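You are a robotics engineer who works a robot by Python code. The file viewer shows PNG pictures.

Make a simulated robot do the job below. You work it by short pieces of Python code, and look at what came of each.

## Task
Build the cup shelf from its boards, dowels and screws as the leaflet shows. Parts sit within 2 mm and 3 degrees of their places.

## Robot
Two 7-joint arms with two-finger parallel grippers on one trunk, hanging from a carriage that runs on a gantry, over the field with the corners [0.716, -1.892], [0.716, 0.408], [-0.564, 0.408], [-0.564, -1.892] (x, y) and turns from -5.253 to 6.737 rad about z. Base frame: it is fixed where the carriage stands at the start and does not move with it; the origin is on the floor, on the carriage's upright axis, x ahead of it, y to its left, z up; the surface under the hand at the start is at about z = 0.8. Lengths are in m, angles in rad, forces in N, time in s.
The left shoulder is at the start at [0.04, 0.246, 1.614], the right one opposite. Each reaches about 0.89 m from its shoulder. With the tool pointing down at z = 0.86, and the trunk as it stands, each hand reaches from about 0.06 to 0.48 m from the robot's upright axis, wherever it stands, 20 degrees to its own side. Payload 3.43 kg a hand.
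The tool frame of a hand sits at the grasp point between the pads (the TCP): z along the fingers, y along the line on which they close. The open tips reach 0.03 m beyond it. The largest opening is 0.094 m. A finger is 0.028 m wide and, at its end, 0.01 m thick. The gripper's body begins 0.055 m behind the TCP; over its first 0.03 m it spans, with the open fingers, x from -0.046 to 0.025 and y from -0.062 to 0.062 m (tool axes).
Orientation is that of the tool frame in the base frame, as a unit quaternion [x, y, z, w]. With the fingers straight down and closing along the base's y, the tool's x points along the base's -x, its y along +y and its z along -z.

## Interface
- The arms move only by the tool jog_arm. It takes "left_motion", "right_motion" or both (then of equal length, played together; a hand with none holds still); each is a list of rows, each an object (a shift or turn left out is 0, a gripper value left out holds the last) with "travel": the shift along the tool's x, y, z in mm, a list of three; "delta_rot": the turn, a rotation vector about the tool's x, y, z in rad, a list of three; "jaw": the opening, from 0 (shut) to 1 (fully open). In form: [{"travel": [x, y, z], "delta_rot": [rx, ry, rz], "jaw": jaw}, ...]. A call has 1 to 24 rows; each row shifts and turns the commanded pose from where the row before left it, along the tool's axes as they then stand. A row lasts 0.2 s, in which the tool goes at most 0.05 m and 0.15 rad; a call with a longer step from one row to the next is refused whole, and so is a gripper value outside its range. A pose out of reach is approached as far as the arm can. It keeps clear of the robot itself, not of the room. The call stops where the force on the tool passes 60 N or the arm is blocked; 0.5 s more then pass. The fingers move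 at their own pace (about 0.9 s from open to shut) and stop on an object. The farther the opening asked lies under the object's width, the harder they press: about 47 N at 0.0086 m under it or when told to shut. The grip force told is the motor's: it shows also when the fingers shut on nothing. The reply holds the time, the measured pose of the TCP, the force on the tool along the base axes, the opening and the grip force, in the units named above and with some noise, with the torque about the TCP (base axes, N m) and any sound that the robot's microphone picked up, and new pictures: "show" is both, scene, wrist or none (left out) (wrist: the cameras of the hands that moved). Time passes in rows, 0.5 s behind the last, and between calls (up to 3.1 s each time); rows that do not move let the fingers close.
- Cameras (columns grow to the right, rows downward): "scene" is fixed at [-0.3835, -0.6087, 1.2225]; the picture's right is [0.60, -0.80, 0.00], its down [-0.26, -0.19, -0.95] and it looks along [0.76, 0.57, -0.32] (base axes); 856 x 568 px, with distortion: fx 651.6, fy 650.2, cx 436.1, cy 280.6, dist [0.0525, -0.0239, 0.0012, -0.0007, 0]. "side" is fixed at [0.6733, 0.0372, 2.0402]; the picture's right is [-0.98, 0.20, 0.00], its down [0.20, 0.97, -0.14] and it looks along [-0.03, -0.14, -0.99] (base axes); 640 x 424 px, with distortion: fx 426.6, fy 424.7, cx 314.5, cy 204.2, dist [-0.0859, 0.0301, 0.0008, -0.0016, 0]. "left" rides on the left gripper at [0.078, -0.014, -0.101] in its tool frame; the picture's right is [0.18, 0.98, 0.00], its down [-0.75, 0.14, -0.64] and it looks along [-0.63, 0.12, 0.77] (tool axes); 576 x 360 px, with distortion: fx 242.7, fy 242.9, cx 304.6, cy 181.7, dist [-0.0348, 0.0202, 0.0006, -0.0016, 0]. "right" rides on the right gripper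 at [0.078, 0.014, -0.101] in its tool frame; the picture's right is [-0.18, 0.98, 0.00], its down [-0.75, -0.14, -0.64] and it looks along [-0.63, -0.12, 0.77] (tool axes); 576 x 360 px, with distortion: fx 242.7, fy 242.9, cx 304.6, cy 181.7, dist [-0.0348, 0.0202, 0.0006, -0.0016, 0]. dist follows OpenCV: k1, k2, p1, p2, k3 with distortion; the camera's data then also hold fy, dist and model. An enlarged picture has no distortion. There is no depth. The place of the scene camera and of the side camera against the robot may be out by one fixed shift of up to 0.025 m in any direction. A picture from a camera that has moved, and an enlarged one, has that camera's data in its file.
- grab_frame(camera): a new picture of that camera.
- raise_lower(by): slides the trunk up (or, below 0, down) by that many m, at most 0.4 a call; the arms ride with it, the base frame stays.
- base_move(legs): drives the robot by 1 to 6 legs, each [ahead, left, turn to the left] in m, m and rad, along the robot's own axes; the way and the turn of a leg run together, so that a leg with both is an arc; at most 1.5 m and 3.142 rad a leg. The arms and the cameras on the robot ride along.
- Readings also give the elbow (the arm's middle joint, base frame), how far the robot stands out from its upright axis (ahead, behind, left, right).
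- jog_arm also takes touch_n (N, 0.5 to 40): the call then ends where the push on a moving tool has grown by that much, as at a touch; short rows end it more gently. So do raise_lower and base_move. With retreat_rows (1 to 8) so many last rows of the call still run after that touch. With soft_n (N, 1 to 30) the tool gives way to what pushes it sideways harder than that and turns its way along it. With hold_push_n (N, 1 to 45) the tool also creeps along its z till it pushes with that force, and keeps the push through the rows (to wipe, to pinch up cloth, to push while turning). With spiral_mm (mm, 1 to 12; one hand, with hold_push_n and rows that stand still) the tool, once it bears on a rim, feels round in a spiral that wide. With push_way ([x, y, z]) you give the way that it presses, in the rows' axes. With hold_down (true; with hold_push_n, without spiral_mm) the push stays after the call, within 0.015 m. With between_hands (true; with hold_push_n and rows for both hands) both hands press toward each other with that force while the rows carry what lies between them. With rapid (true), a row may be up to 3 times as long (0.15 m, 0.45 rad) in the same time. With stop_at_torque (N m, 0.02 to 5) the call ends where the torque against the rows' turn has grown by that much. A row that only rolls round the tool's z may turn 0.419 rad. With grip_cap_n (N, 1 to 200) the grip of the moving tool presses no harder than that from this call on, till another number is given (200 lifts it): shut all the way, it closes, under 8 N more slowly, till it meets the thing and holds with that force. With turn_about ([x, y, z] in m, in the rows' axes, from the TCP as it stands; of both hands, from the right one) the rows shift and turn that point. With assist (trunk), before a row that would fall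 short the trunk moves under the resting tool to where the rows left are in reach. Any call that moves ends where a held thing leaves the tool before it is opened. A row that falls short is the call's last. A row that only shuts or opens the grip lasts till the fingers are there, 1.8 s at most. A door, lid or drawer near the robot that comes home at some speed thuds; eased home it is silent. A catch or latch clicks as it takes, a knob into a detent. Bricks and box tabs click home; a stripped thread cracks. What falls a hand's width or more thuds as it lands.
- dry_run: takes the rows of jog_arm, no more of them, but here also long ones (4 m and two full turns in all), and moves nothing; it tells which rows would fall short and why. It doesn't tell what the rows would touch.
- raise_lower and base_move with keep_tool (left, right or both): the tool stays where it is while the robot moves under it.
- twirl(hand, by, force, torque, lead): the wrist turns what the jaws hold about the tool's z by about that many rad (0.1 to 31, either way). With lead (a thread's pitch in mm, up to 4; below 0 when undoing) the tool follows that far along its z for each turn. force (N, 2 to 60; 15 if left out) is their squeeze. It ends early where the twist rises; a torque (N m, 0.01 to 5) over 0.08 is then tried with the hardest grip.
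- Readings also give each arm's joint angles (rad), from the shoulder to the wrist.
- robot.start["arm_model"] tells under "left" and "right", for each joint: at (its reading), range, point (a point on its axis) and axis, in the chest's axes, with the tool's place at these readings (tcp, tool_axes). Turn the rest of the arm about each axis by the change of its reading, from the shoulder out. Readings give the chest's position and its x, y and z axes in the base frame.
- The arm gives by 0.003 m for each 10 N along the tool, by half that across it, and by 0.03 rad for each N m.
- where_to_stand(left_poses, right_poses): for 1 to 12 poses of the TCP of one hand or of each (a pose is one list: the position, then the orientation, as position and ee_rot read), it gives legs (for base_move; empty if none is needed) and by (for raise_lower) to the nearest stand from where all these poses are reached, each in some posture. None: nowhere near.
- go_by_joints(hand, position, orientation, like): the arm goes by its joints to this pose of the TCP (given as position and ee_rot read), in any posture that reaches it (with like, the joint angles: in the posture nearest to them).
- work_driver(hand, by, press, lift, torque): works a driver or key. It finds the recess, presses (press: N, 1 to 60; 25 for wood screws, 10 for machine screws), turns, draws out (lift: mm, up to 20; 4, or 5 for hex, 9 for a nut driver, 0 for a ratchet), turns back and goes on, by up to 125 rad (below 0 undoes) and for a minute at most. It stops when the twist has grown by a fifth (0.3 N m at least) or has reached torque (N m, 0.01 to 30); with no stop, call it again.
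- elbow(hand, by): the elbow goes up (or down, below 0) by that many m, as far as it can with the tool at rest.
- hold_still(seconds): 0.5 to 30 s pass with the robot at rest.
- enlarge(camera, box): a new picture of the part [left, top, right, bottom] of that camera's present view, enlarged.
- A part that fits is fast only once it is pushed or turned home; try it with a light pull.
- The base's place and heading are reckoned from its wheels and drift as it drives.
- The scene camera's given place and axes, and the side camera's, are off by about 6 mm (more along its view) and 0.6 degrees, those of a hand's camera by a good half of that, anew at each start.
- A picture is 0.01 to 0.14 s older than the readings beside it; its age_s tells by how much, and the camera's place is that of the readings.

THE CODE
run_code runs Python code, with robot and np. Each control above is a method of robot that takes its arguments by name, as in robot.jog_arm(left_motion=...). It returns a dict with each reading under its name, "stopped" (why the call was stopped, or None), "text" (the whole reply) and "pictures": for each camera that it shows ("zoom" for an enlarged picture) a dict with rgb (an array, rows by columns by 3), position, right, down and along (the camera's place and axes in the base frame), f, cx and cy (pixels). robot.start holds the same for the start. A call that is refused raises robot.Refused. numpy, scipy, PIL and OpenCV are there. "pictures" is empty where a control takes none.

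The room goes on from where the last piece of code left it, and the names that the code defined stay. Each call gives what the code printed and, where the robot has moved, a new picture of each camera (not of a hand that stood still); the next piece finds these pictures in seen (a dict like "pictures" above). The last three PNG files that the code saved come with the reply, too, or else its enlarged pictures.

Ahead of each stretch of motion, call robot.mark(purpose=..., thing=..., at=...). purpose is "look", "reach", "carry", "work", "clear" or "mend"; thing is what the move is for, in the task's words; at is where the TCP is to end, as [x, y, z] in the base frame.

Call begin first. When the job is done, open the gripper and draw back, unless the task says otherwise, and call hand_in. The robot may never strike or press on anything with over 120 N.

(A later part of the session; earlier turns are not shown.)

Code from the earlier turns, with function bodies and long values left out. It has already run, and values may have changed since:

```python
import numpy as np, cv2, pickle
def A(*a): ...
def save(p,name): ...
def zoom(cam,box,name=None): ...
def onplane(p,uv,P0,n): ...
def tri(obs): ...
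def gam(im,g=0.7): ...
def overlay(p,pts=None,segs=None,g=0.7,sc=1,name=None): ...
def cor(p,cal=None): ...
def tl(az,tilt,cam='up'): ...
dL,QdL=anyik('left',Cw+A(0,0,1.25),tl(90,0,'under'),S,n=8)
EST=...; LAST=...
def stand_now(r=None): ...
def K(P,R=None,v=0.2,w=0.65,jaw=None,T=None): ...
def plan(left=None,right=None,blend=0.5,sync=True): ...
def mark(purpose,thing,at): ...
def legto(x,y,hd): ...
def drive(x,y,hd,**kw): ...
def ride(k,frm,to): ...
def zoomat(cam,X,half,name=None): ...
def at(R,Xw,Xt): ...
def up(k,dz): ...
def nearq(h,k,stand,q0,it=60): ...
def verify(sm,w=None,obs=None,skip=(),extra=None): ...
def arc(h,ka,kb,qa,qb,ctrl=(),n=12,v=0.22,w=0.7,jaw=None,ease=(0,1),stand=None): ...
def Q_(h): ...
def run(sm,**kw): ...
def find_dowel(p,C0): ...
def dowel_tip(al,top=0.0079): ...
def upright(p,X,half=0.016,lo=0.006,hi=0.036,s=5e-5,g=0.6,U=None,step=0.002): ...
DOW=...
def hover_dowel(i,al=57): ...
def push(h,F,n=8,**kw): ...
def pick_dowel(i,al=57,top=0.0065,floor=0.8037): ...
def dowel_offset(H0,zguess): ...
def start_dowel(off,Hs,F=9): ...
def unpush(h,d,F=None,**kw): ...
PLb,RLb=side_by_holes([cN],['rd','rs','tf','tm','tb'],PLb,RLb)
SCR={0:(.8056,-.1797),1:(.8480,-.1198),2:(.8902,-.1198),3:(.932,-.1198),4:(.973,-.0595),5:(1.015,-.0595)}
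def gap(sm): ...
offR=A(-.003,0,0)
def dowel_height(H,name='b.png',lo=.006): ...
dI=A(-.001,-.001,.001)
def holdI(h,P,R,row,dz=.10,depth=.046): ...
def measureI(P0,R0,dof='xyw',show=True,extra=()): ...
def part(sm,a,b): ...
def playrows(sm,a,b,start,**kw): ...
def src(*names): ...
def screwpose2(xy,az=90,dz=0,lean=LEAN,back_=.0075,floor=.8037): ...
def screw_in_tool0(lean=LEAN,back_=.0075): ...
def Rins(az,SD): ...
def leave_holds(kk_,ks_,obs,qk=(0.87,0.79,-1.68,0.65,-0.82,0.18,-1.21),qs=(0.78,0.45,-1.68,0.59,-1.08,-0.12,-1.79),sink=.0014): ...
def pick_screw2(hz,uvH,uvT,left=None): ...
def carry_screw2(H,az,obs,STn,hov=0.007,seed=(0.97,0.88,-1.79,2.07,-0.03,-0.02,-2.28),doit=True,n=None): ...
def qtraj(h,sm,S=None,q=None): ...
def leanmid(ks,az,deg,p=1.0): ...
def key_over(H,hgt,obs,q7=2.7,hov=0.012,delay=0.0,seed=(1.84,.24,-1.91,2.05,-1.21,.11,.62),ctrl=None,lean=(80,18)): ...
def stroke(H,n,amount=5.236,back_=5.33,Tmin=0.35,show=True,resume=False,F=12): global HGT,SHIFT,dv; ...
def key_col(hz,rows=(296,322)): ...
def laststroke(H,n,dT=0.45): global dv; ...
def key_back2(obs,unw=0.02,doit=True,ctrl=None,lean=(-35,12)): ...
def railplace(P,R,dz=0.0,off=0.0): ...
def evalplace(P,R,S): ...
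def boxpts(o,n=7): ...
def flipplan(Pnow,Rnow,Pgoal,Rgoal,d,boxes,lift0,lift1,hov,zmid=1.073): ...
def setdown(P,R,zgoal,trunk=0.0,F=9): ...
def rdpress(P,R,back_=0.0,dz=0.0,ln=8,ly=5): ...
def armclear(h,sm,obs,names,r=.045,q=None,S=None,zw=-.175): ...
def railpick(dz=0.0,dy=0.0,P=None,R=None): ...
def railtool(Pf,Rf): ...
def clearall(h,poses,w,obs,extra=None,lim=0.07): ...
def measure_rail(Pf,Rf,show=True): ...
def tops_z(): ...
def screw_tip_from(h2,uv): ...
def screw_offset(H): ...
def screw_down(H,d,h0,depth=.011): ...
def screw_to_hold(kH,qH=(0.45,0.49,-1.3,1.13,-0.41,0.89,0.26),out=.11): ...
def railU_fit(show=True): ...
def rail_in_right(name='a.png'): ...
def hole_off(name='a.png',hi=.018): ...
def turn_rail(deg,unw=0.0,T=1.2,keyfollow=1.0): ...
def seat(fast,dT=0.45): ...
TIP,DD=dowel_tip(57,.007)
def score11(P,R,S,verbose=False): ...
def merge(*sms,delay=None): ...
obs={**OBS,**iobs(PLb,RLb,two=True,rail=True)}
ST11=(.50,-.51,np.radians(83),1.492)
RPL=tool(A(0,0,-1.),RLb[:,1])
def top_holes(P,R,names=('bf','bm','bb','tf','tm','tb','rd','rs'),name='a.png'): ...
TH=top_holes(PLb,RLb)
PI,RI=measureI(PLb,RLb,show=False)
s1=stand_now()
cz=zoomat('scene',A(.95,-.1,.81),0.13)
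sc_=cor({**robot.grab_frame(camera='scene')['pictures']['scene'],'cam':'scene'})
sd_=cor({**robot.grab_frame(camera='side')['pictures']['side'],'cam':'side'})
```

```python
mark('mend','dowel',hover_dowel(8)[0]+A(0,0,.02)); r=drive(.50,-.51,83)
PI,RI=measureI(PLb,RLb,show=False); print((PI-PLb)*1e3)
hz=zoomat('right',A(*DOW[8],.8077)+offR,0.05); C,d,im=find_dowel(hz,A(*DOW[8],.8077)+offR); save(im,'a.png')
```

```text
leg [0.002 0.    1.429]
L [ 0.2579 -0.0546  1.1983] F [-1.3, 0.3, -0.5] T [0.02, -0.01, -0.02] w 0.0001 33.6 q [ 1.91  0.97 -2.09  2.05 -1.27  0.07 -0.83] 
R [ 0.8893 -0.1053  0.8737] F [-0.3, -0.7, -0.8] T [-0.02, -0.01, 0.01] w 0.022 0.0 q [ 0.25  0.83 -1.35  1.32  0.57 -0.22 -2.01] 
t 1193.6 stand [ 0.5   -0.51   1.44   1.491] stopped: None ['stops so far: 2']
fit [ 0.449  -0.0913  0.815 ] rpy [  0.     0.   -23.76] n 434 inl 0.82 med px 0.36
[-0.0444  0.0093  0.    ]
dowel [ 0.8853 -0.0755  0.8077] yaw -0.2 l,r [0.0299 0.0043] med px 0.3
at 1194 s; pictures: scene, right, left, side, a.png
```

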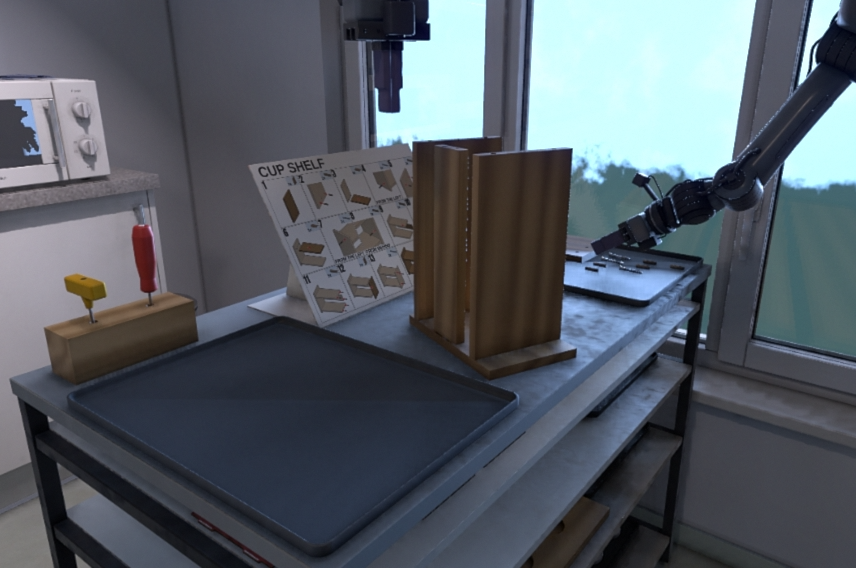

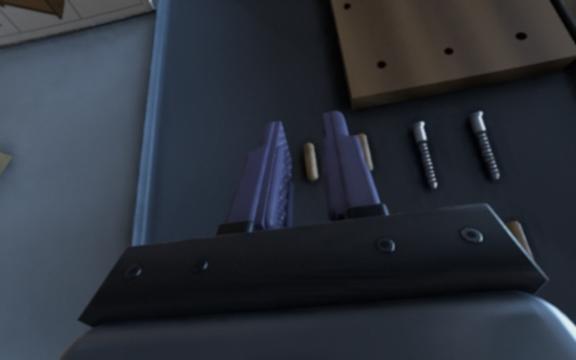

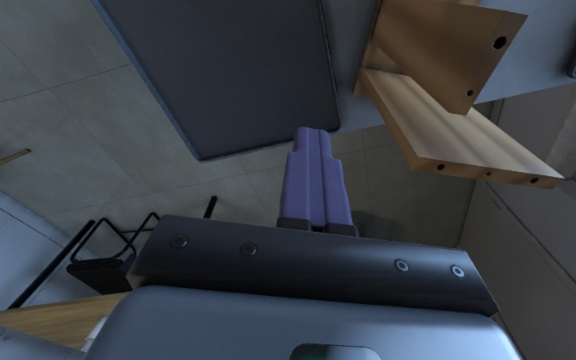

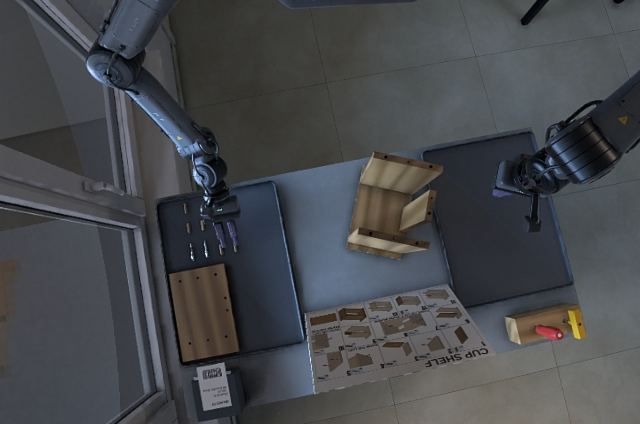

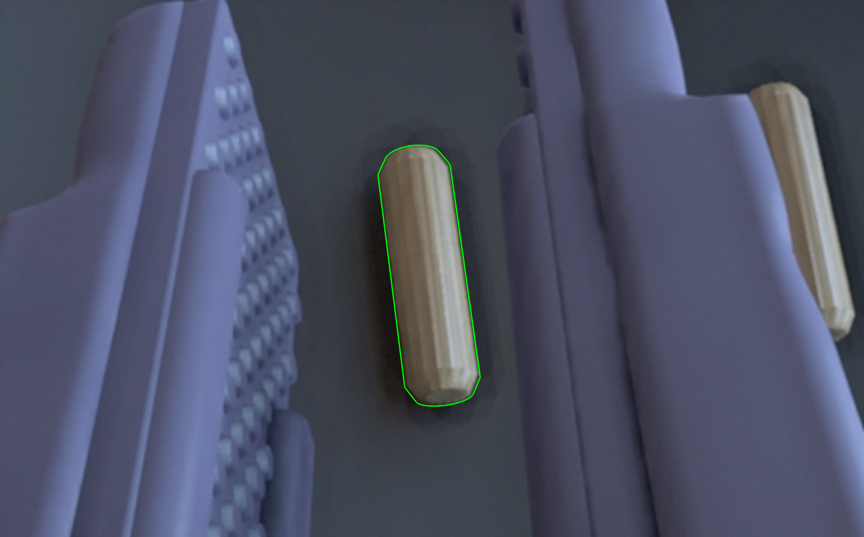

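```python
pick_dowel(8)
AZ=160
def carry_top(nm,top=.0066,left=None,doit=True,hov=.009):
    global TIP,DD
    TIP,DD=dowel_tip(57,top); H=TH[nm]; Ri=tl(AZ,33,'under'); kh=at(Ri,H+dI+A(0,0,hov),TIP)
    qi=nearq('right',kh,stand_now(),(1.2,0.3,-1.41,1.6,-1.03,-0.25,1.3))[0]; P0=EST['right'][0]; kb=up(kh,.025); kb=(kb[0]+RLb[:,0]*.01,kb[1])
    ks=[K(P0+A(0,0,.03),None,v=0.1)]+arc('right',up(EST['right'],.03),kb,Q_('right'),qi,ctrl=[P0+A(-.04,0,.25),kb[0]+A(.17,-.05,.03)],w=0.74,n=16)+[K(kh,v=0.07)]
    sm=plan(right=ks,left=left,sync=False); verify(sm,obs=obs,w={'right':.008,'left':.002}); g=gap(sm); c=clearall('right',sm['right'][0][4:-2],.008,obs,TIP[None]); print('hands apart',g,c); assert g[0]>0.025 and min(v[0] for v in c.values())>.012
    if doit: mark('carry','dowel',kh[0]-A(0,0,.015)); return run(sm)
    return sm
sm=carry_top('bb',doit=False); M,Q,E=qtraj('right',sm); print(np.round(Q[M.argmin()],2),armclear('right',sm,obs,('shelfB','shelfT','window')))
```

```text
dowel [ 0.8853 -0.0754  0.8077] yaw -0.2 l,r [0.0299 0.0043] med px 0.3
L [ 0.2585 -0.055   1.1978] F [-0.5, 0.1, 0.7] T [-0.03, -0.01, -0.01] w 0.0001 33.8 q [ 1.91  0.97 -2.09  2.05 -1.27  0.07 -0.83]  off [ 1.2 -0.7 -0.9] mm [ 1. -2. -4.] mrad
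R [ 0.885  -0.1015  0.832 ] F [-0.6, -0.7, 0.3] T [-0.01, -0.01, 0.0] w 0.022 0.0 q [ 0.25  0.7  -1.35  1.09  0.56 -0.12 -1.99]  off [-1.1 -0.9  6.2] mm [-1. -3.  3.] mrad
t 1196.8 stand [ 0.5   -0.51   1.439  1.491] stopped: stopped in row 11 (right hand): the force on the tool changed by as much as was asked; the commanded pose now lies on the row's line, as far along as the tool got ["right joints allow a turn about the tool's z of: [6.283, -1.745]", 'stops so far: 2', "stopped in row 11 (right hand): the force on the tool changed by as much as was asked; the commanded pose now lies on the row's line, as far along as the tool got"]
corner A [ 0.885  -0.084   0.8039] aim [ 0.8861 -0.0831  0.8037]
L [ 0.2588 -0.0551  1.1977] F [-0.2, 0.1, 0.6] T [-0.02, 0.03, 0.0] w 0.0001 33.8 q [ 1.91  0.97 -2.09  2.05 -1.27  0.07 -0.83]  off [ 0.6 -0.4 -0.3] mm [ 1. -1. -2.] mrad
R [ 0.885  -0.1015  0.832 ] F [0.4, 0.9, 0.8] T [-0.01, -0.03, -0.01] w 0.0059 47.1 q [ 0.25  0.7  -1.35  1.09  0.56 -0.12 -1.99]  off [0.  0.1 0.1] mm [0. 0. 0.] mrad
t 1197.9 stand [ 0.5   -0.51   1.439  1.491] stopped: None ["right joints allow a turn about the tool's z of: [6.283, -1.745]", 'stops so far: 2']
right 25 rows; margin 0.21 at 21 q end [ 1.04  0.18 -1.11  1.41 -1.21 -0.38  1.11] elbow z min 1.23
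     [(0.0092, 'tips', 'table', 0), (0.0181, 'tips', 'shelfB', 24), (0.0256, 'fingers', 'table', 0), (0.0279, 'body', 'table', 0)]
hands apart (0.136, 24) {'shelfB': (0.02, 18), 'railI': (0.057, 18)}
[ 1.04  0.23 -1.07  1.49 -1.26 -0.37  1.12] (0.08, 'window', 10)
at 1198 s; pictures: scene, right, side, a.png
```

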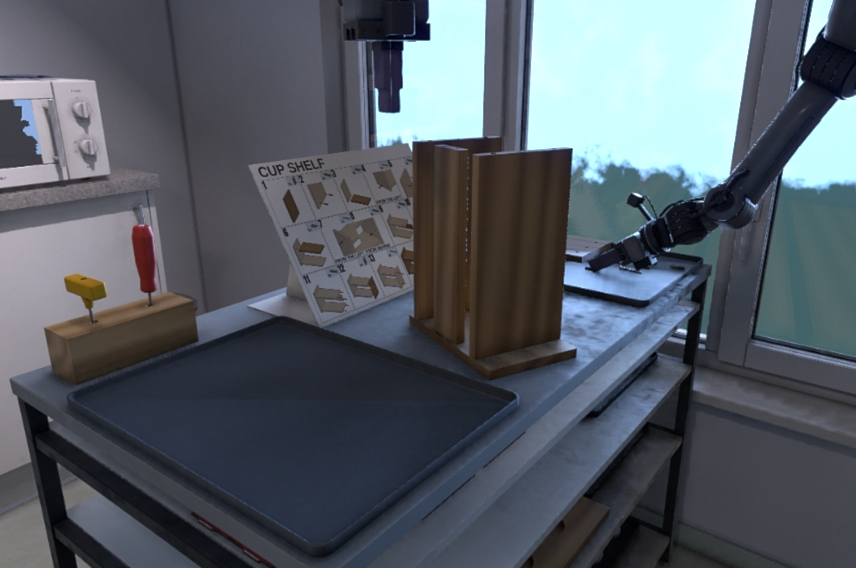

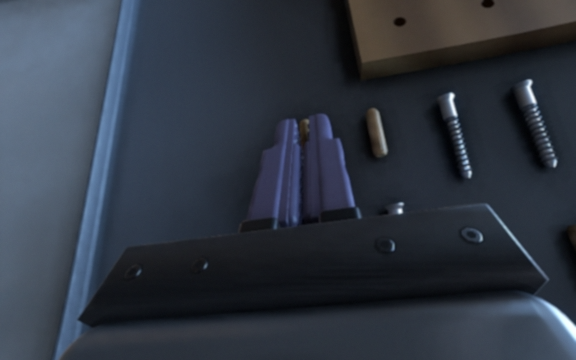

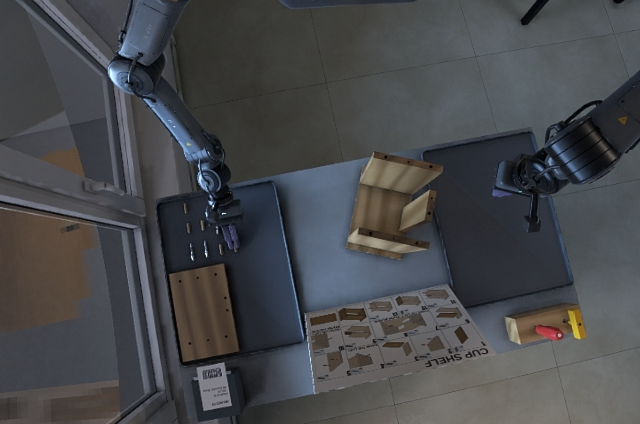

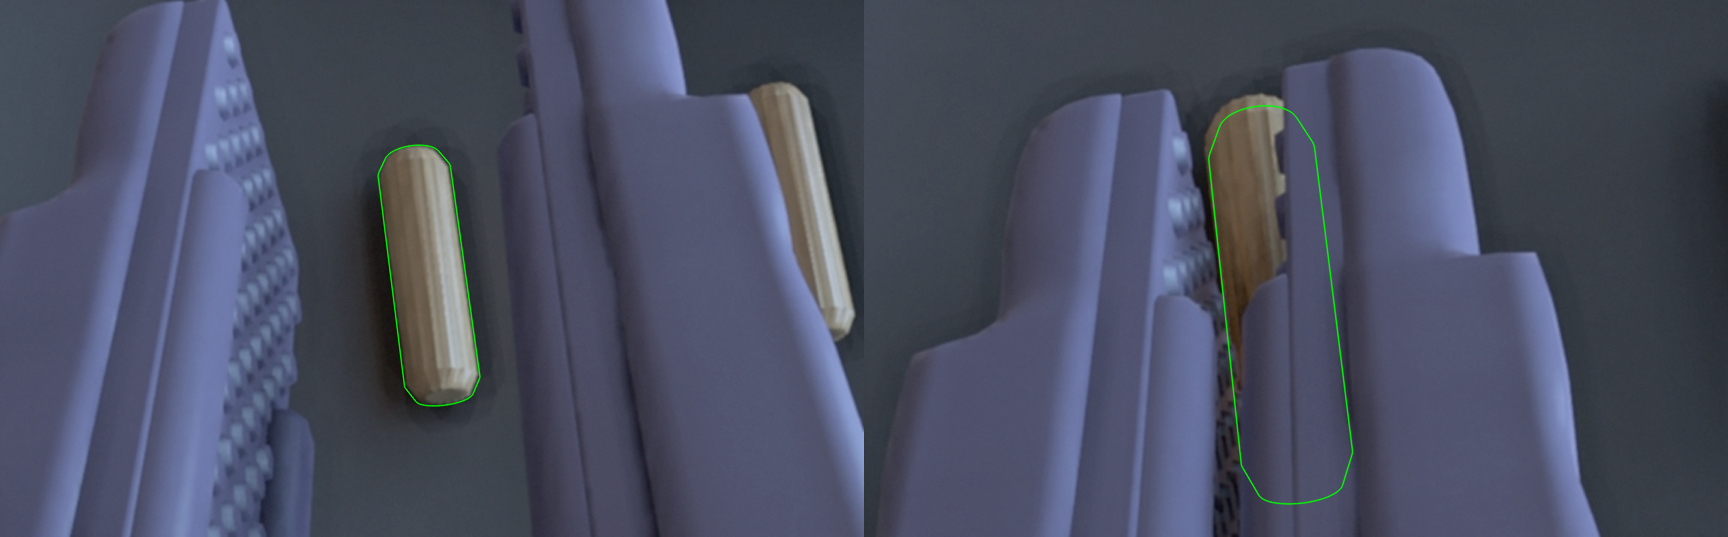

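```python
mark('carry','dowel',sm['right'][0][-1][0]-A(0,0,.015)); r=run(sm)
def look_top(nm):
    off,Hs=dowel_offset(TH[nm],0.009); print('scene hole - side hole',(Hs-TH[nm])*1e3)
    cN=zoomat('scene',Hs+A(0,0,.02),0.05); im,U=upright(cN,Hs,hi=.04,s=1e-4)
    h3=zoom('right',[245,70,373,150]); g=gam(h3['rgb']); save(np.hstack([cv2.resize(im,(int(im.shape[1]*g.shape[0]/im.shape[0]),g.shape[0])),g]),'a.png'); return off,Hs
off,Hs=look_top('bb')
```

```text
L [ 0.2591 -0.0553  1.1975] F [-0.8, -0.7, -0.6] T [0.04, -0.01, 0.0] w 0.0001 33.1 q [ 1.91  0.97 -2.09  2.05 -1.27  0.07 -0.83]  off [ 0.2 -0.  -0. ] mm [ 0. -0. -1.] mrad
R [0.4662 0.0113 1.1646] F [-0.9, 0.5, 0.3] T [-0.02, -0.01, 0.05] w 0.0059 46.8 q [ 1.03  0.18 -1.08  1.41 -1.23 -0.4   1.09]  off [2.8 0.8 0.2] mm [ 2.  5. -2.] mrad
t 1203.8 stand [ 0.5   -0.51   1.439  1.491] stopped: None ["right joints allow a turn about the tool's z of: [2.094, -5.061]", 'stops so far: 2']
scene lateral 0.68 width 7.65 v.U -0.74 tip-hole mm [ 1.8317  0.5586 10.6567]
scene hole - side hole [1.  1.8 0. ]
at 1204 s; pictures: scene, right, side, a.png
```

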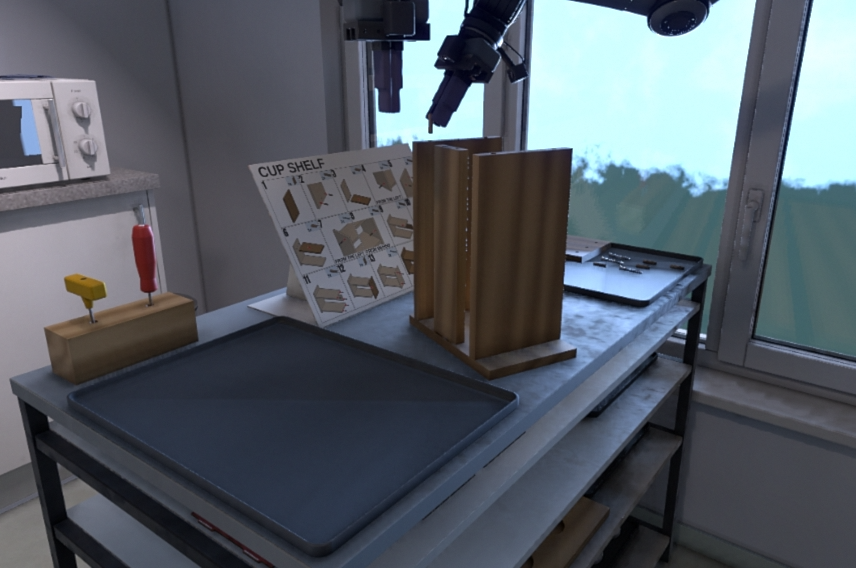

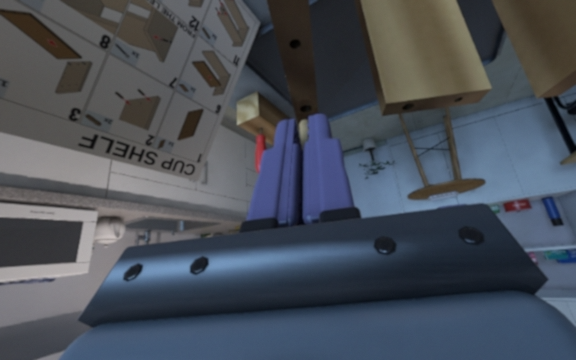

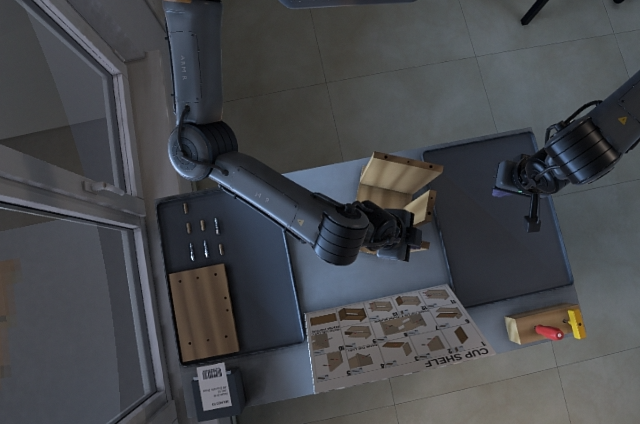

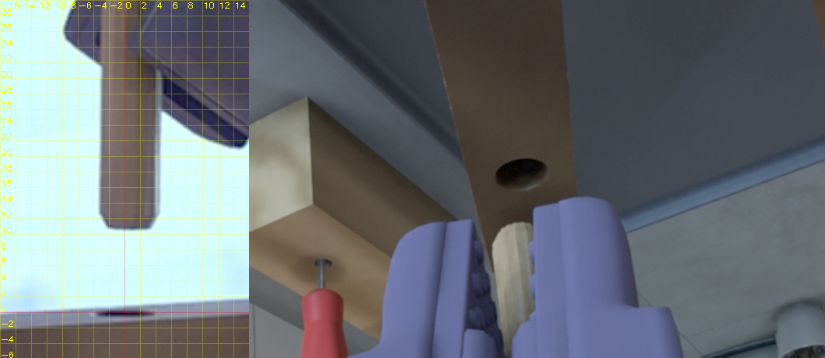

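```python
start_dowel(off,Hs,F=12)
def swap(nm,inext,top=.024,knext=None,qnext=None,delay=1.6,jaw=0.24):
    k0=EST['right']; k1=(k0[0]+A(0,0,.03)-k0[1][:,2]*.012,k0[1]); knext=hover_dowel(inext) if knext is None else knext
    qn=nearq('right',knext,stand_now(),(0.25,0.7,-1.35,1.09,0.56,-0.12,-1.99) if qnext is None else qnext)[0]
    kr=[K(None,None,T=0.6,jaw=0.24),K(k1,v=0.08)]+arc('right',k1,up(knext,.02),Q_('right'),qn,ctrl=[k1[0]+A(.20,-.06,.02),knext[0]+A(-.04,0,.22)],w=0.74,n=16,jaw=jaw)+[K(knext,v=0.08)]
    kp=(TH[nm]+dL+A(0,0,top+.03+.005),RPL)
    kl=[K(None,None,T=delay),K(up(kp,.018),v=0.14),K(kp,v=0.05)]
    sm=plan(left=kl,right=kr,sync=False); verify(sm,obs=obs,w={'right':.024,'left':.002}); g=gap(sm); c=clearall('right',sm['right'][0][6:-2],.024,obs); print('hands apart',g,c); assert g[0]>0.03 and min(v[0] for v in c.values())>.015
    return sm,kp
dL=A(-.001,0,0)
sm,kp=swap('bb',9)
```

```text
L [ 0.2592 -0.055   1.1975] F [0.3, -0.7, -0.2] T [0.0, -0.04, 0.05] w 0.0001 34.2 q [ 1.91  0.97 -2.09  2.05 -1.27  0.07 -0.83]  off [ 0.2  0.5 -0. ] mm [ 0. -0. -0.] mrad
R [0.464  0.0122 1.1491] F [1.6, -1.3, 9.7] T [0.0, 0.13, -0.02] w 0.0059 47.4 q [ 1.    0.18 -1.1   1.4  -1.18 -0.4   1.06]  off [-0.4  1.5  6.7] mm [ 5.  7. -1.] mrad
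t 1206.7 stand [ 0.501 -0.509  1.439  1.491] stopped: None ["right joints allow a turn about the tool's z of: [2.094, -4.887]", 'stops so far: 2']
depth by reading mm 4.8
left 28 rows; margin 0.21 at 0 q end [ 1.78  0.38 -2.06  1.59 -1.16  0.19 -0.65] elbow z min 1.55
     [(0.0289, 'tips', 'shelfB', 19), (0.0484, 'tips', 'railI', 19), (0.0589, 'fingers', 'shelfB', 19), (0.0706, 'fingers', 'railI', 19)]
right 28 rows; margin 0.22 at 6 q end [ 0.25  0.81 -1.32  1.16  0.53 -0.09 -1.96] elbow z min 1.24
     [(0.004, 'tips', 'shelfB', 0), (0.0262, 'tips', 'table', 27), (0.0277, 'fingers', 'shelfB', 0), (0.0367, 'tips', 'railI', 0)]
hands apart (0.14, 4) {'table': (0.04, 19), 'sideR': (0.054, 19), 'shelfB': (0.037, 3), 'railI': (0.069, 0)}
at 1207 s; pictures: scene, right, side, a.png
```

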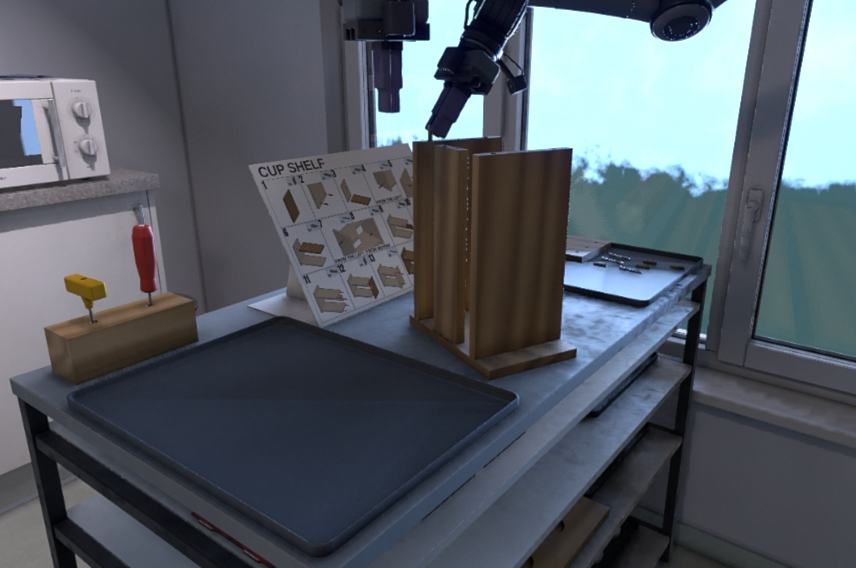

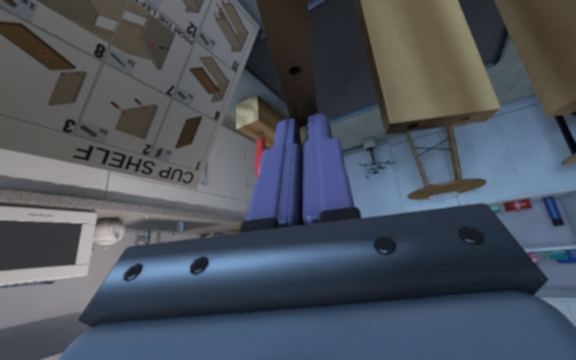

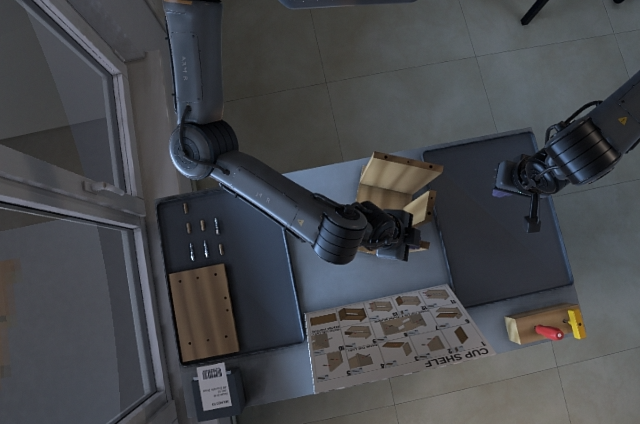

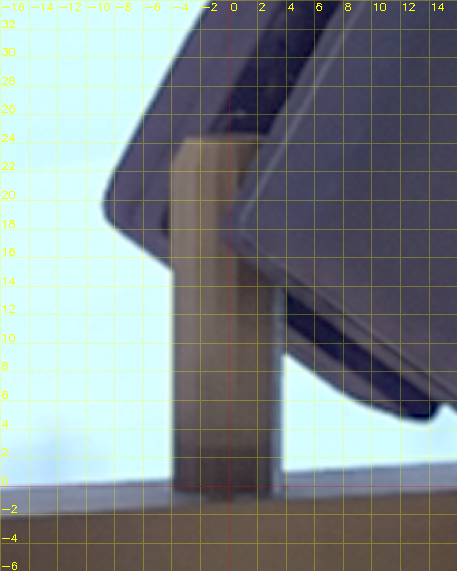

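```python
import types
mark('reach','dowel',kp[0]); r=run(sm)
print(EST)
cN=zoomat('scene',TH['bb']+A(0,0,.02),0.06); save(gam(cN['rgb']),'a.png')
```

```text
L [0.4422 0.0193 1.1742] F [-0.4, 0.5, -0.7] T [0.0, 0.0, 0.05] w 0.0001 33.2 q [ 1.74  0.39 -2.    1.58 -1.22  0.16 -0.67]  off [ 1.5 -0.5  1.7] mm [2. 4. 2.] mrad
R [ 0.93   -0.103   0.8531] F [-0.6, 0.7, -0.4] T [-0.04, 0.04, 0.02] w 0.0222 0.2 q [ 0.24  0.81 -1.31  1.16  0.52 -0.1  -1.97]  off [ 2.  -2.5 -0.7] mm [ -3. -10.  -2.] mrad
t 1214.0 stand [ 0.5   -0.51   1.439  1.491] stopped: None ["left joints allow a turn about the tool's z of: [2.618, -3.665]", "right joints allow a turn about the tool's z of: [6.283, -1.571]", 'stops so far: 2']
{'left': (array([0.4422, 0.0193, 1.1742]), array([[ 0.4015,  0.9159, -0.0039],
       [ 0.9159, -0.4014,  0.0023],
       [ 0.0005, -0.0044, -1.    ]])), 'right': (array([ 0.93  , -0.103 ,  0.8531]), array([[-0.0072,  0.9999,  0.0074],
       [ 0.5472, -0.0022,  0.837 ],
       [ 0.837 ,  0.0101, -0.5471]]))}
at 1214 s; pictures: scene, right, left, side, a.png
```

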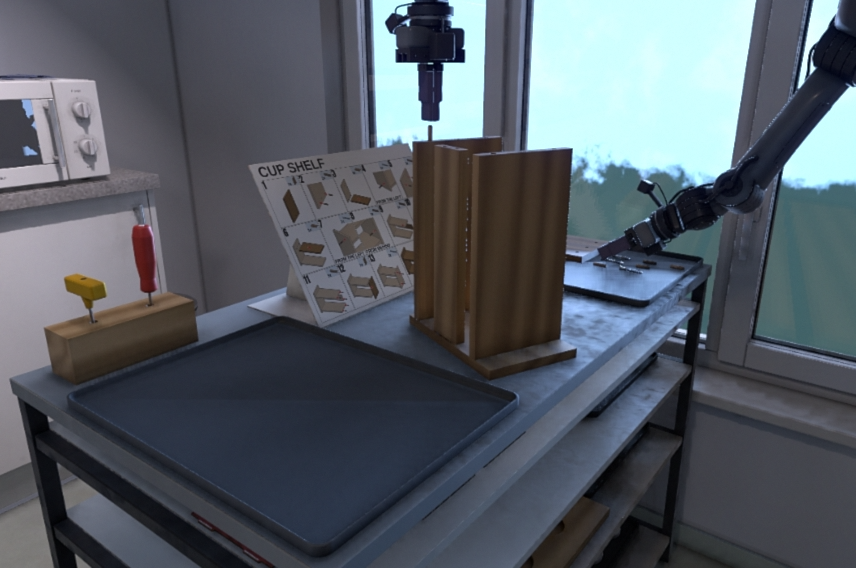

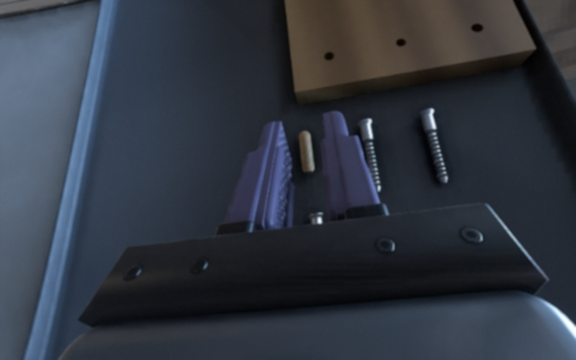

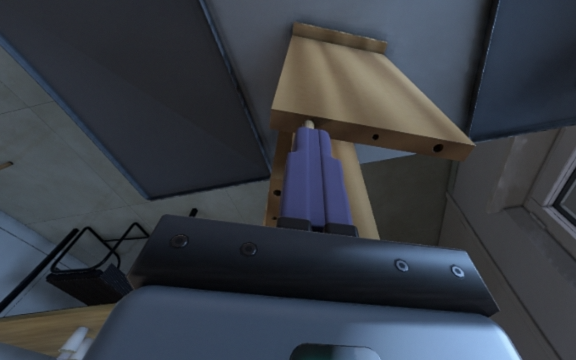

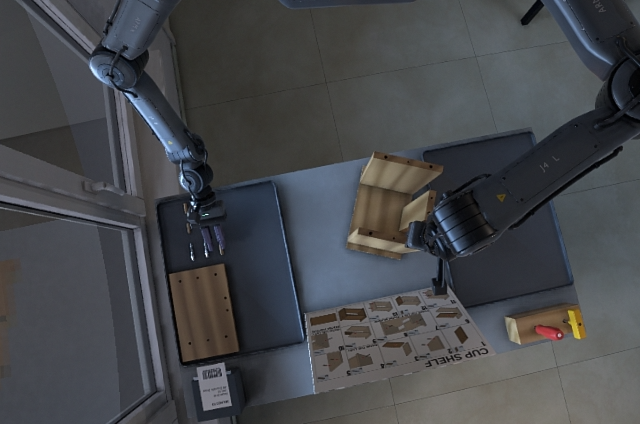

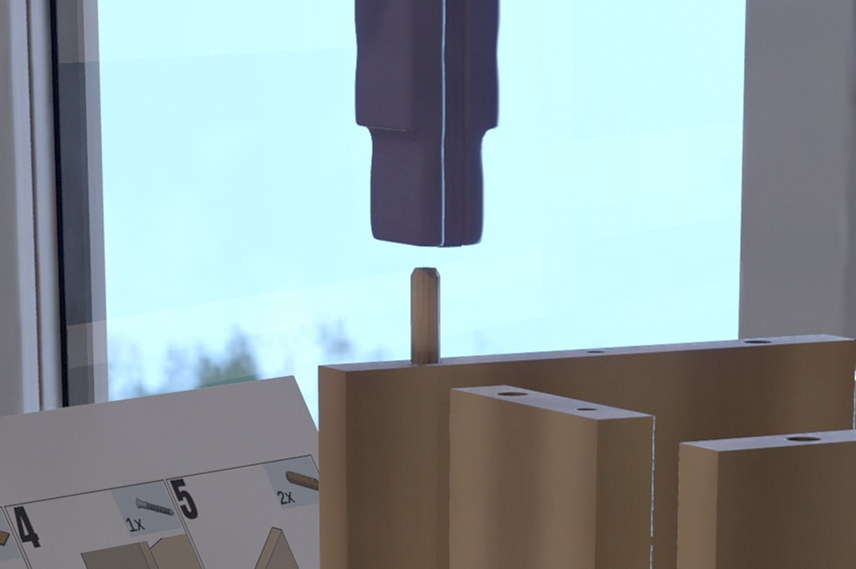

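```python
z0=EST['left'][0][2]
mark('work','dowel',EST['left'][0]-A(0,0,.02)); r=push('left',45,8)
print('travel',(z0-EST['left'][0][2])*1e3,'tip above top mm',(EST['left'][0][2]-.03-1.1135)*1e3)
print(r['text'][:600])
dowel_height(TH['bb'],'a.png')
```

```text
L [0.4418 0.0216 1.1546] F [-3.3, -9.4, 40.5] T [-0.29, 0.11, 0.0] w 0.0001 33.4 q [ 1.7   0.38 -2.    1.55 -1.19  0.13 -0.69] 
R [ 0.9297 -0.1015  0.8538] F [1.2, -0.6, 0.3] T [-0.03, -0.02, 0.02] w 0.0222 0.0 q [ 0.24  0.81 -1.31  1.16  0.52 -0.1  -1.97] 
t 1215.8 stand [ 0.5   -0.508  1.439  1.491] stopped: None ["left joints allow a turn about the tool's z of: [2.618, -3.84]", 'stops so far: 2']
travel 19.599999999999838 tip above top mm 11.10000000000011
time: 1215.8
left_position: [0.4418, 0.0216, 1.1546]
left_ee_rot: [0.837, 0.547, 0.0, 0.0]
left_wrist_force: [-3.3, -9.4, 40.5]
left_mean force: [-1.59, -5.5, 22.56]
left_wrist_torque: [-0.29, 0.11, 0.0]
left_grip_width: 0.0001
left_grip_force: 33.4
left_joint angles: [1.705, 0.38, -2.004, 1.548, -1.19, 0.134, -0.686]
left_elbow: [0.2064, -0.1017, 1.5188]
right_position: [0.9297, -0.1015, 0.8538]
right_ee_rot: [0.621, 0.623, 0.34, -0.332]
right_wrist_force: [1.2, -0.6, 0.3]
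right_mean force: [0.16, 0.19, 0.01]
right_wrist_torque: [-0.03, -0.02, 0.02]
right_grip_width: 0.0222
right_grip_force:
at 1216 s; pictures: scene, left, side, a.png
```

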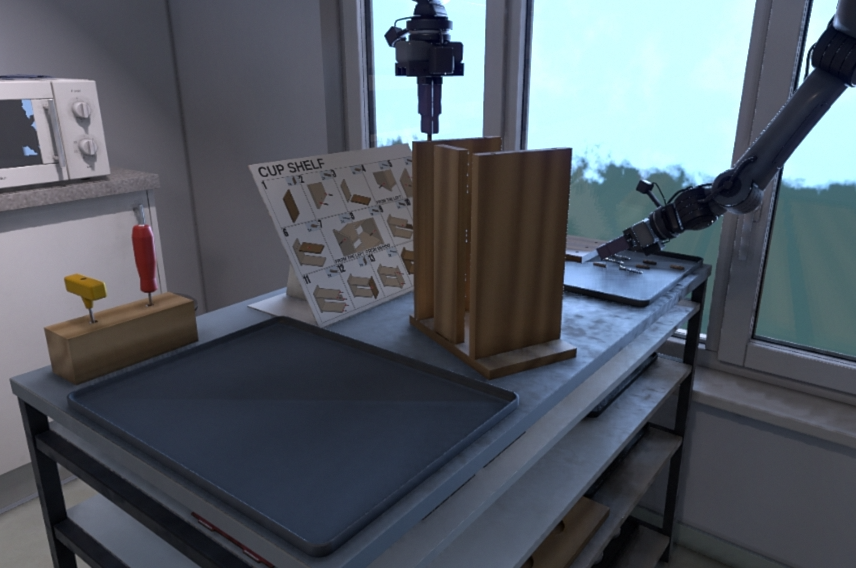

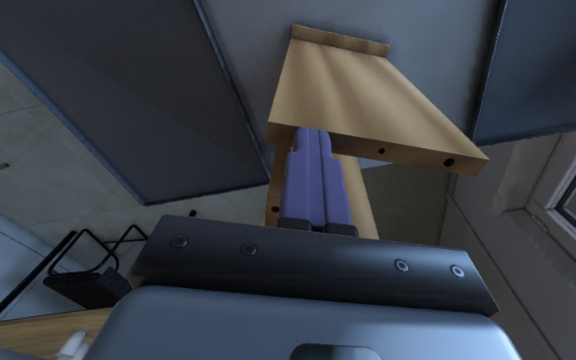

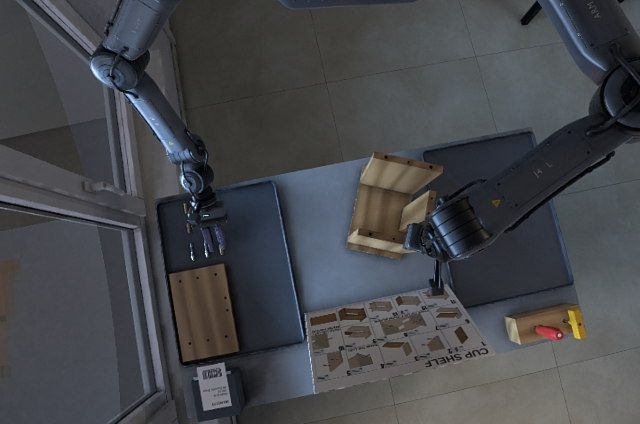

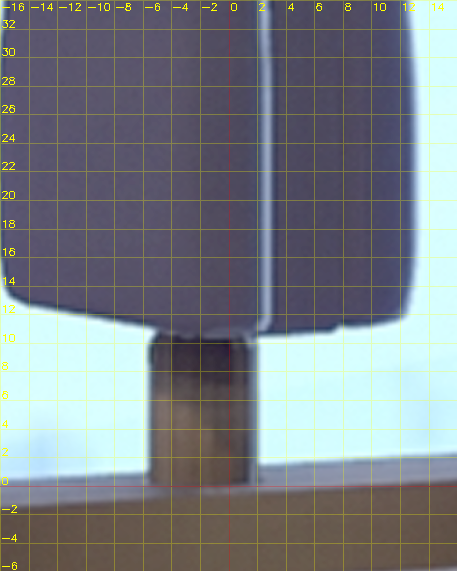

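```python
r=push('left',45,5)
print('tip above top mm',(EST['left'][0][2]-.03-1.1135)*1e3)
dowel_height(TH['bb'],'a.png')
```

```text
L [0.4425 0.024  1.1521] F [-2.1, -10.0, 43.6] T [-0.28, 0.11, 0.01] w 0.0001 33.8 q [ 1.7   0.38 -2.    1.54 -1.19  0.13 -0.69] 
R [ 0.93   -0.1012  0.8543] F [-0.2, -0.2, 0.0] T [-0.01, 0.02, -0.01] w 0.0222 0.1 q [ 0.24  0.81 -1.31  1.16  0.52 -0.1  -1.97] 
t 1217.0 stand [ 0.5   -0.508  1.439  1.49 ] stopped: None ["left joints allow a turn about the tool's z of: [2.618, -3.84]", 'stops so far: 2']
tip above top mm 8.599999999999941
at 1217 s; pictures: scene, side, a.png
```

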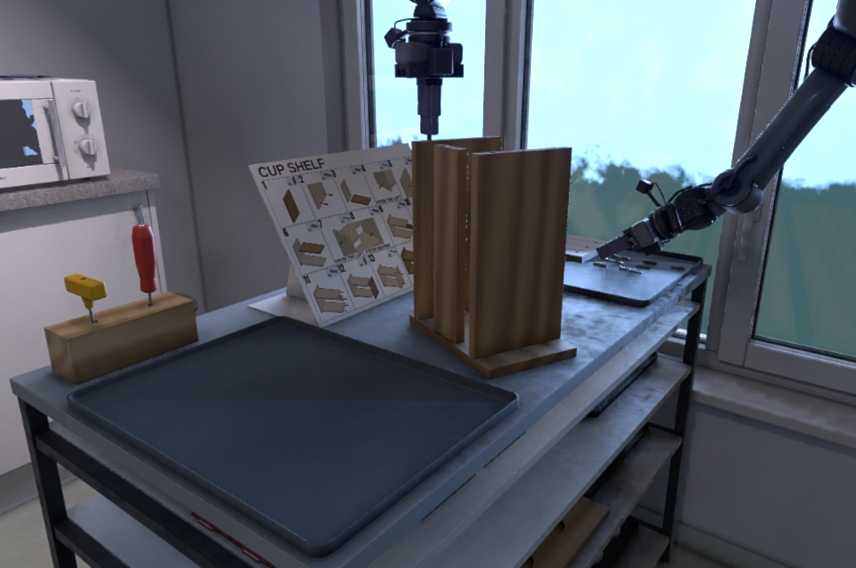

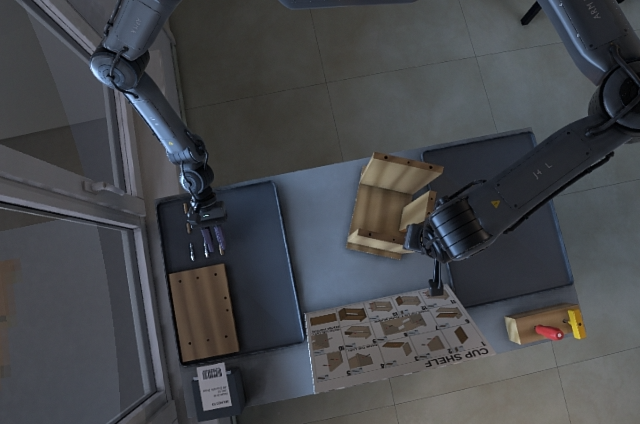

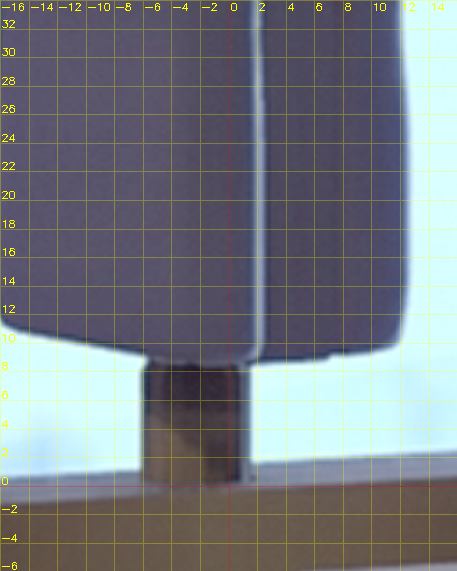

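```python
mark('clear','dowel',EST['left'][0]+A(0,0,.02)); r=unpush('left',A(0,-.002,.02))
dowel_height(TH['bb'],'a.png')
try:
    print(top_holes(PLb,RLb))
except Exception as e: print(e)
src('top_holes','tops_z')
```

```text
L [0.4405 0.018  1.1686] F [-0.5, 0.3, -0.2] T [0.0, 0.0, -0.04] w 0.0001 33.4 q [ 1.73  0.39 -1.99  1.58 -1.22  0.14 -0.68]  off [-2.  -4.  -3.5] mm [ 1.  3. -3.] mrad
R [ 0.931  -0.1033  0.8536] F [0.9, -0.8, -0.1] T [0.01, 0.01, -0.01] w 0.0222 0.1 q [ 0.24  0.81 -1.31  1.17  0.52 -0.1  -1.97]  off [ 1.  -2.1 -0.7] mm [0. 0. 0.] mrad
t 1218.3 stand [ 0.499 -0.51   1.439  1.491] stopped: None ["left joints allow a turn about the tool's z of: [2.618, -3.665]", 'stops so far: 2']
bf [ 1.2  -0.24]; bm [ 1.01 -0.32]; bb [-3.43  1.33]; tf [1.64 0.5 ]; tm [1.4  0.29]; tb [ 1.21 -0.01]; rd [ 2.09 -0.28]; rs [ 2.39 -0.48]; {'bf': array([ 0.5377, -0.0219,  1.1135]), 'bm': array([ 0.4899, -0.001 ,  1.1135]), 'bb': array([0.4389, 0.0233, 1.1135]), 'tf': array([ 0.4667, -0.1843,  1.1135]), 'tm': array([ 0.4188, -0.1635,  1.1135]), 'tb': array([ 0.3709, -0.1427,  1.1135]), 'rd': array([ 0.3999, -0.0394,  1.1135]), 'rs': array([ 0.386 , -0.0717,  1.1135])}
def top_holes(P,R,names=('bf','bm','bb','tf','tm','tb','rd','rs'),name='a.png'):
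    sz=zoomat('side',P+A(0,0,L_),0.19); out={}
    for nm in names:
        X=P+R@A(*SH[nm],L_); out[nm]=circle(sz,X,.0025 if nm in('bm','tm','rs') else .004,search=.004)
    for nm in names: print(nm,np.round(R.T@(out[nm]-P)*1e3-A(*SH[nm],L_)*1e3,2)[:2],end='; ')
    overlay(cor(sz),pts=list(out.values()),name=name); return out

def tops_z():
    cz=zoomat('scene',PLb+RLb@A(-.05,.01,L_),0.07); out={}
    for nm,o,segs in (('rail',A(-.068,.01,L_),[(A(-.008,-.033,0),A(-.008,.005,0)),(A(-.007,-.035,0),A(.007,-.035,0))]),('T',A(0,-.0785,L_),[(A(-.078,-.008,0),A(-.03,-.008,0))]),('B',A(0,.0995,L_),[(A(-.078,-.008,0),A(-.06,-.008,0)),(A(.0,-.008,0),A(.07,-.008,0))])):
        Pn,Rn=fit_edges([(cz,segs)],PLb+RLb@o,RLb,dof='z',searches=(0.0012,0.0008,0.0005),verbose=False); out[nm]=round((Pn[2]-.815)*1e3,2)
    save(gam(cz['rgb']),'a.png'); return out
at 1218 s; pictures: scene, left, side, a.png
```

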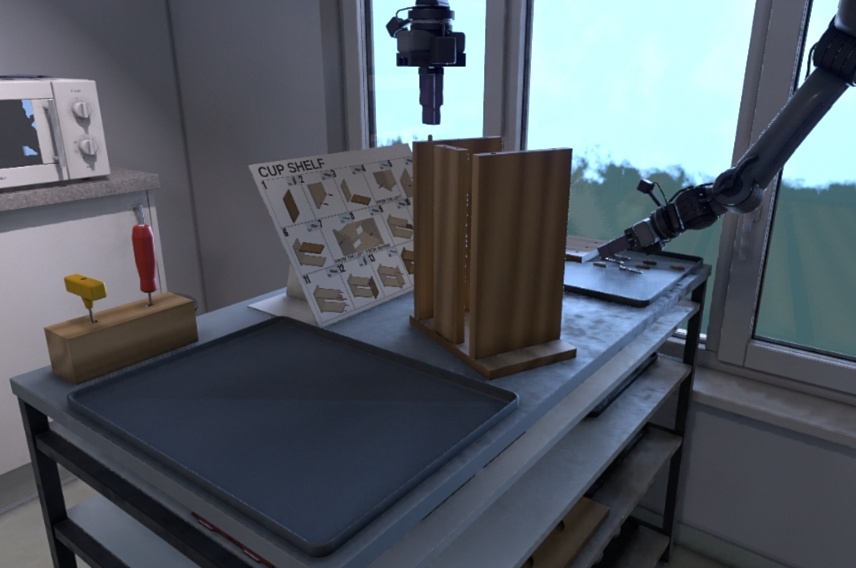

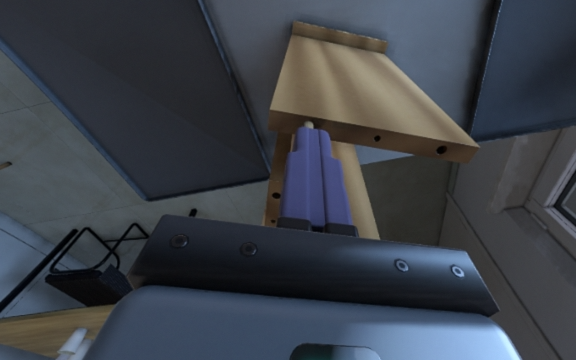

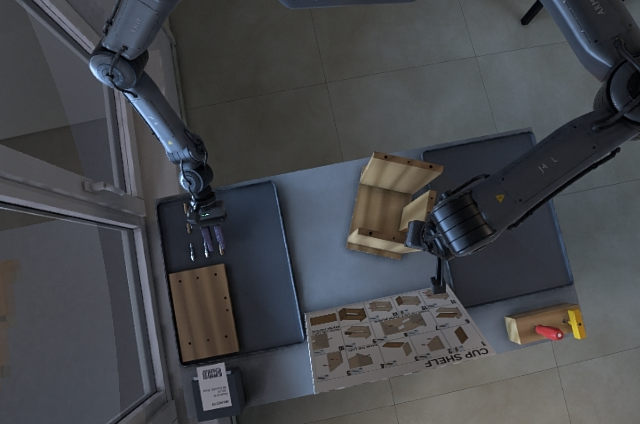

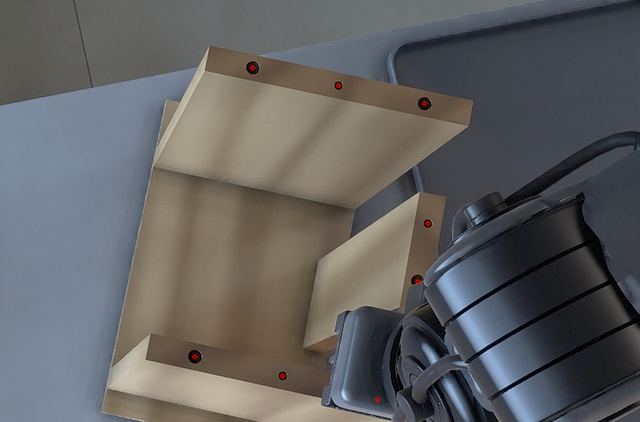

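```python
cN=zoomat('scene',TH['bb']+A(0,0,.01),0.05); im,U=upright(cN,TH['bb'],hi=.02,s=5e-5); save(im,'a.png'); print(U)
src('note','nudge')
```

```text
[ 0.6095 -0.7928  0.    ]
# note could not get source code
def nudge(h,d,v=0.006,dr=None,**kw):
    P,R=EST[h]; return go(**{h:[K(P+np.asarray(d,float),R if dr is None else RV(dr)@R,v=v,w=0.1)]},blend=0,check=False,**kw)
at 1218 s; pictures: a.png
```

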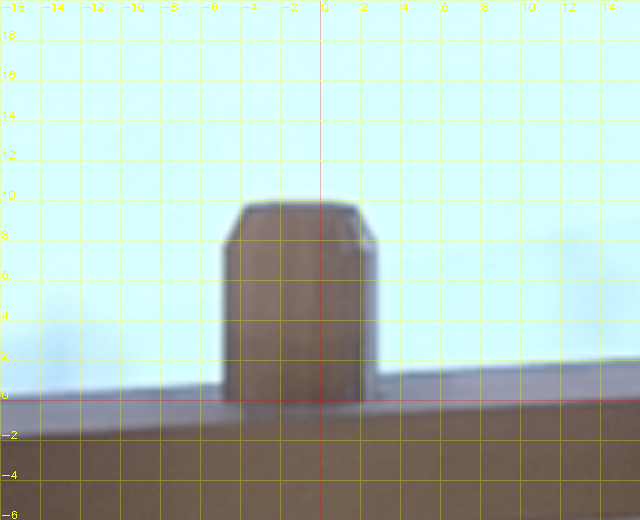

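```python
pick_dowel(9)
```

```text
dowel [ 0.9275 -0.0743  0.8077] yaw -0.1 l,r [0.03   0.0043] med px 0.27
L [0.4406 0.018  1.1686] F [0.6, -0.1, -0.9] T [-0.03, 0.03, 0.05] w 0.0001 33.3 q [ 1.73  0.39 -1.99  1.58 -1.22  0.14 -0.68]  off [0.1 0.  0.1] mm [-3.  1.  0.] mrad
R [ 0.9281 -0.0999  0.8314] F [-0.1, -0.2, 0.1] T [-0.01, -0.01, 0.02] w 0.0222 0.1 q [ 0.25  0.74 -1.31  1.03  0.52 -0.02 -1.95]  off [ 0.1 -0.1  5.6] mm [-1.  2.  8.] mrad
t 1220.7 stand [ 0.499 -0.51   1.439  1.491] stopped: stopped in row 9 (right hand): the force on the tool changed by as much as was asked; the commanded pose now lies on the row's line, as far along as the tool got ["right joints allow a turn about the tool's z of: [6.283, -1.745]", 'stops so far: 2', "stopped in row 9 (right hand): the force on the tool changed by as much as was asked; the commanded pose now lies on the row's line, as far along as the tool got"]
corner A [ 0.9279 -0.0824  0.8033] aim [ 0.928  -0.0823  0.8037]
L [0.4406 0.018  1.1687] F [0.5, -0.2, -0.8] T [-0.03, -0.02, 0.01] w 0.0001 33.2 q [ 1.73  0.39 -1.99  1.58 -1.22  0.14 -0.68]  off [0.  0.  0.1] mm [ 1. -0. -0.] mrad
R [ 0.9281 -0.1     0.8314] F [0.1, -0.4, 0.2] T [0.03, 0.01, 0.01] w 0.006 47.0 q [ 0.25  0.74 -1.31  1.03  0.52 -0.02 -1.95]  off [ 0.  -0.1  0.1] mm [0. 0. 0.] mrad
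t 1221.5 stand [ 0.499 -0.51   1.439  1.491] stopped: None ["right joints allow a turn about the tool's z of: [6.283, -1.745]", 'stops so far: 2']
at 1222 s; pictures: scene, right, side, a.png
```

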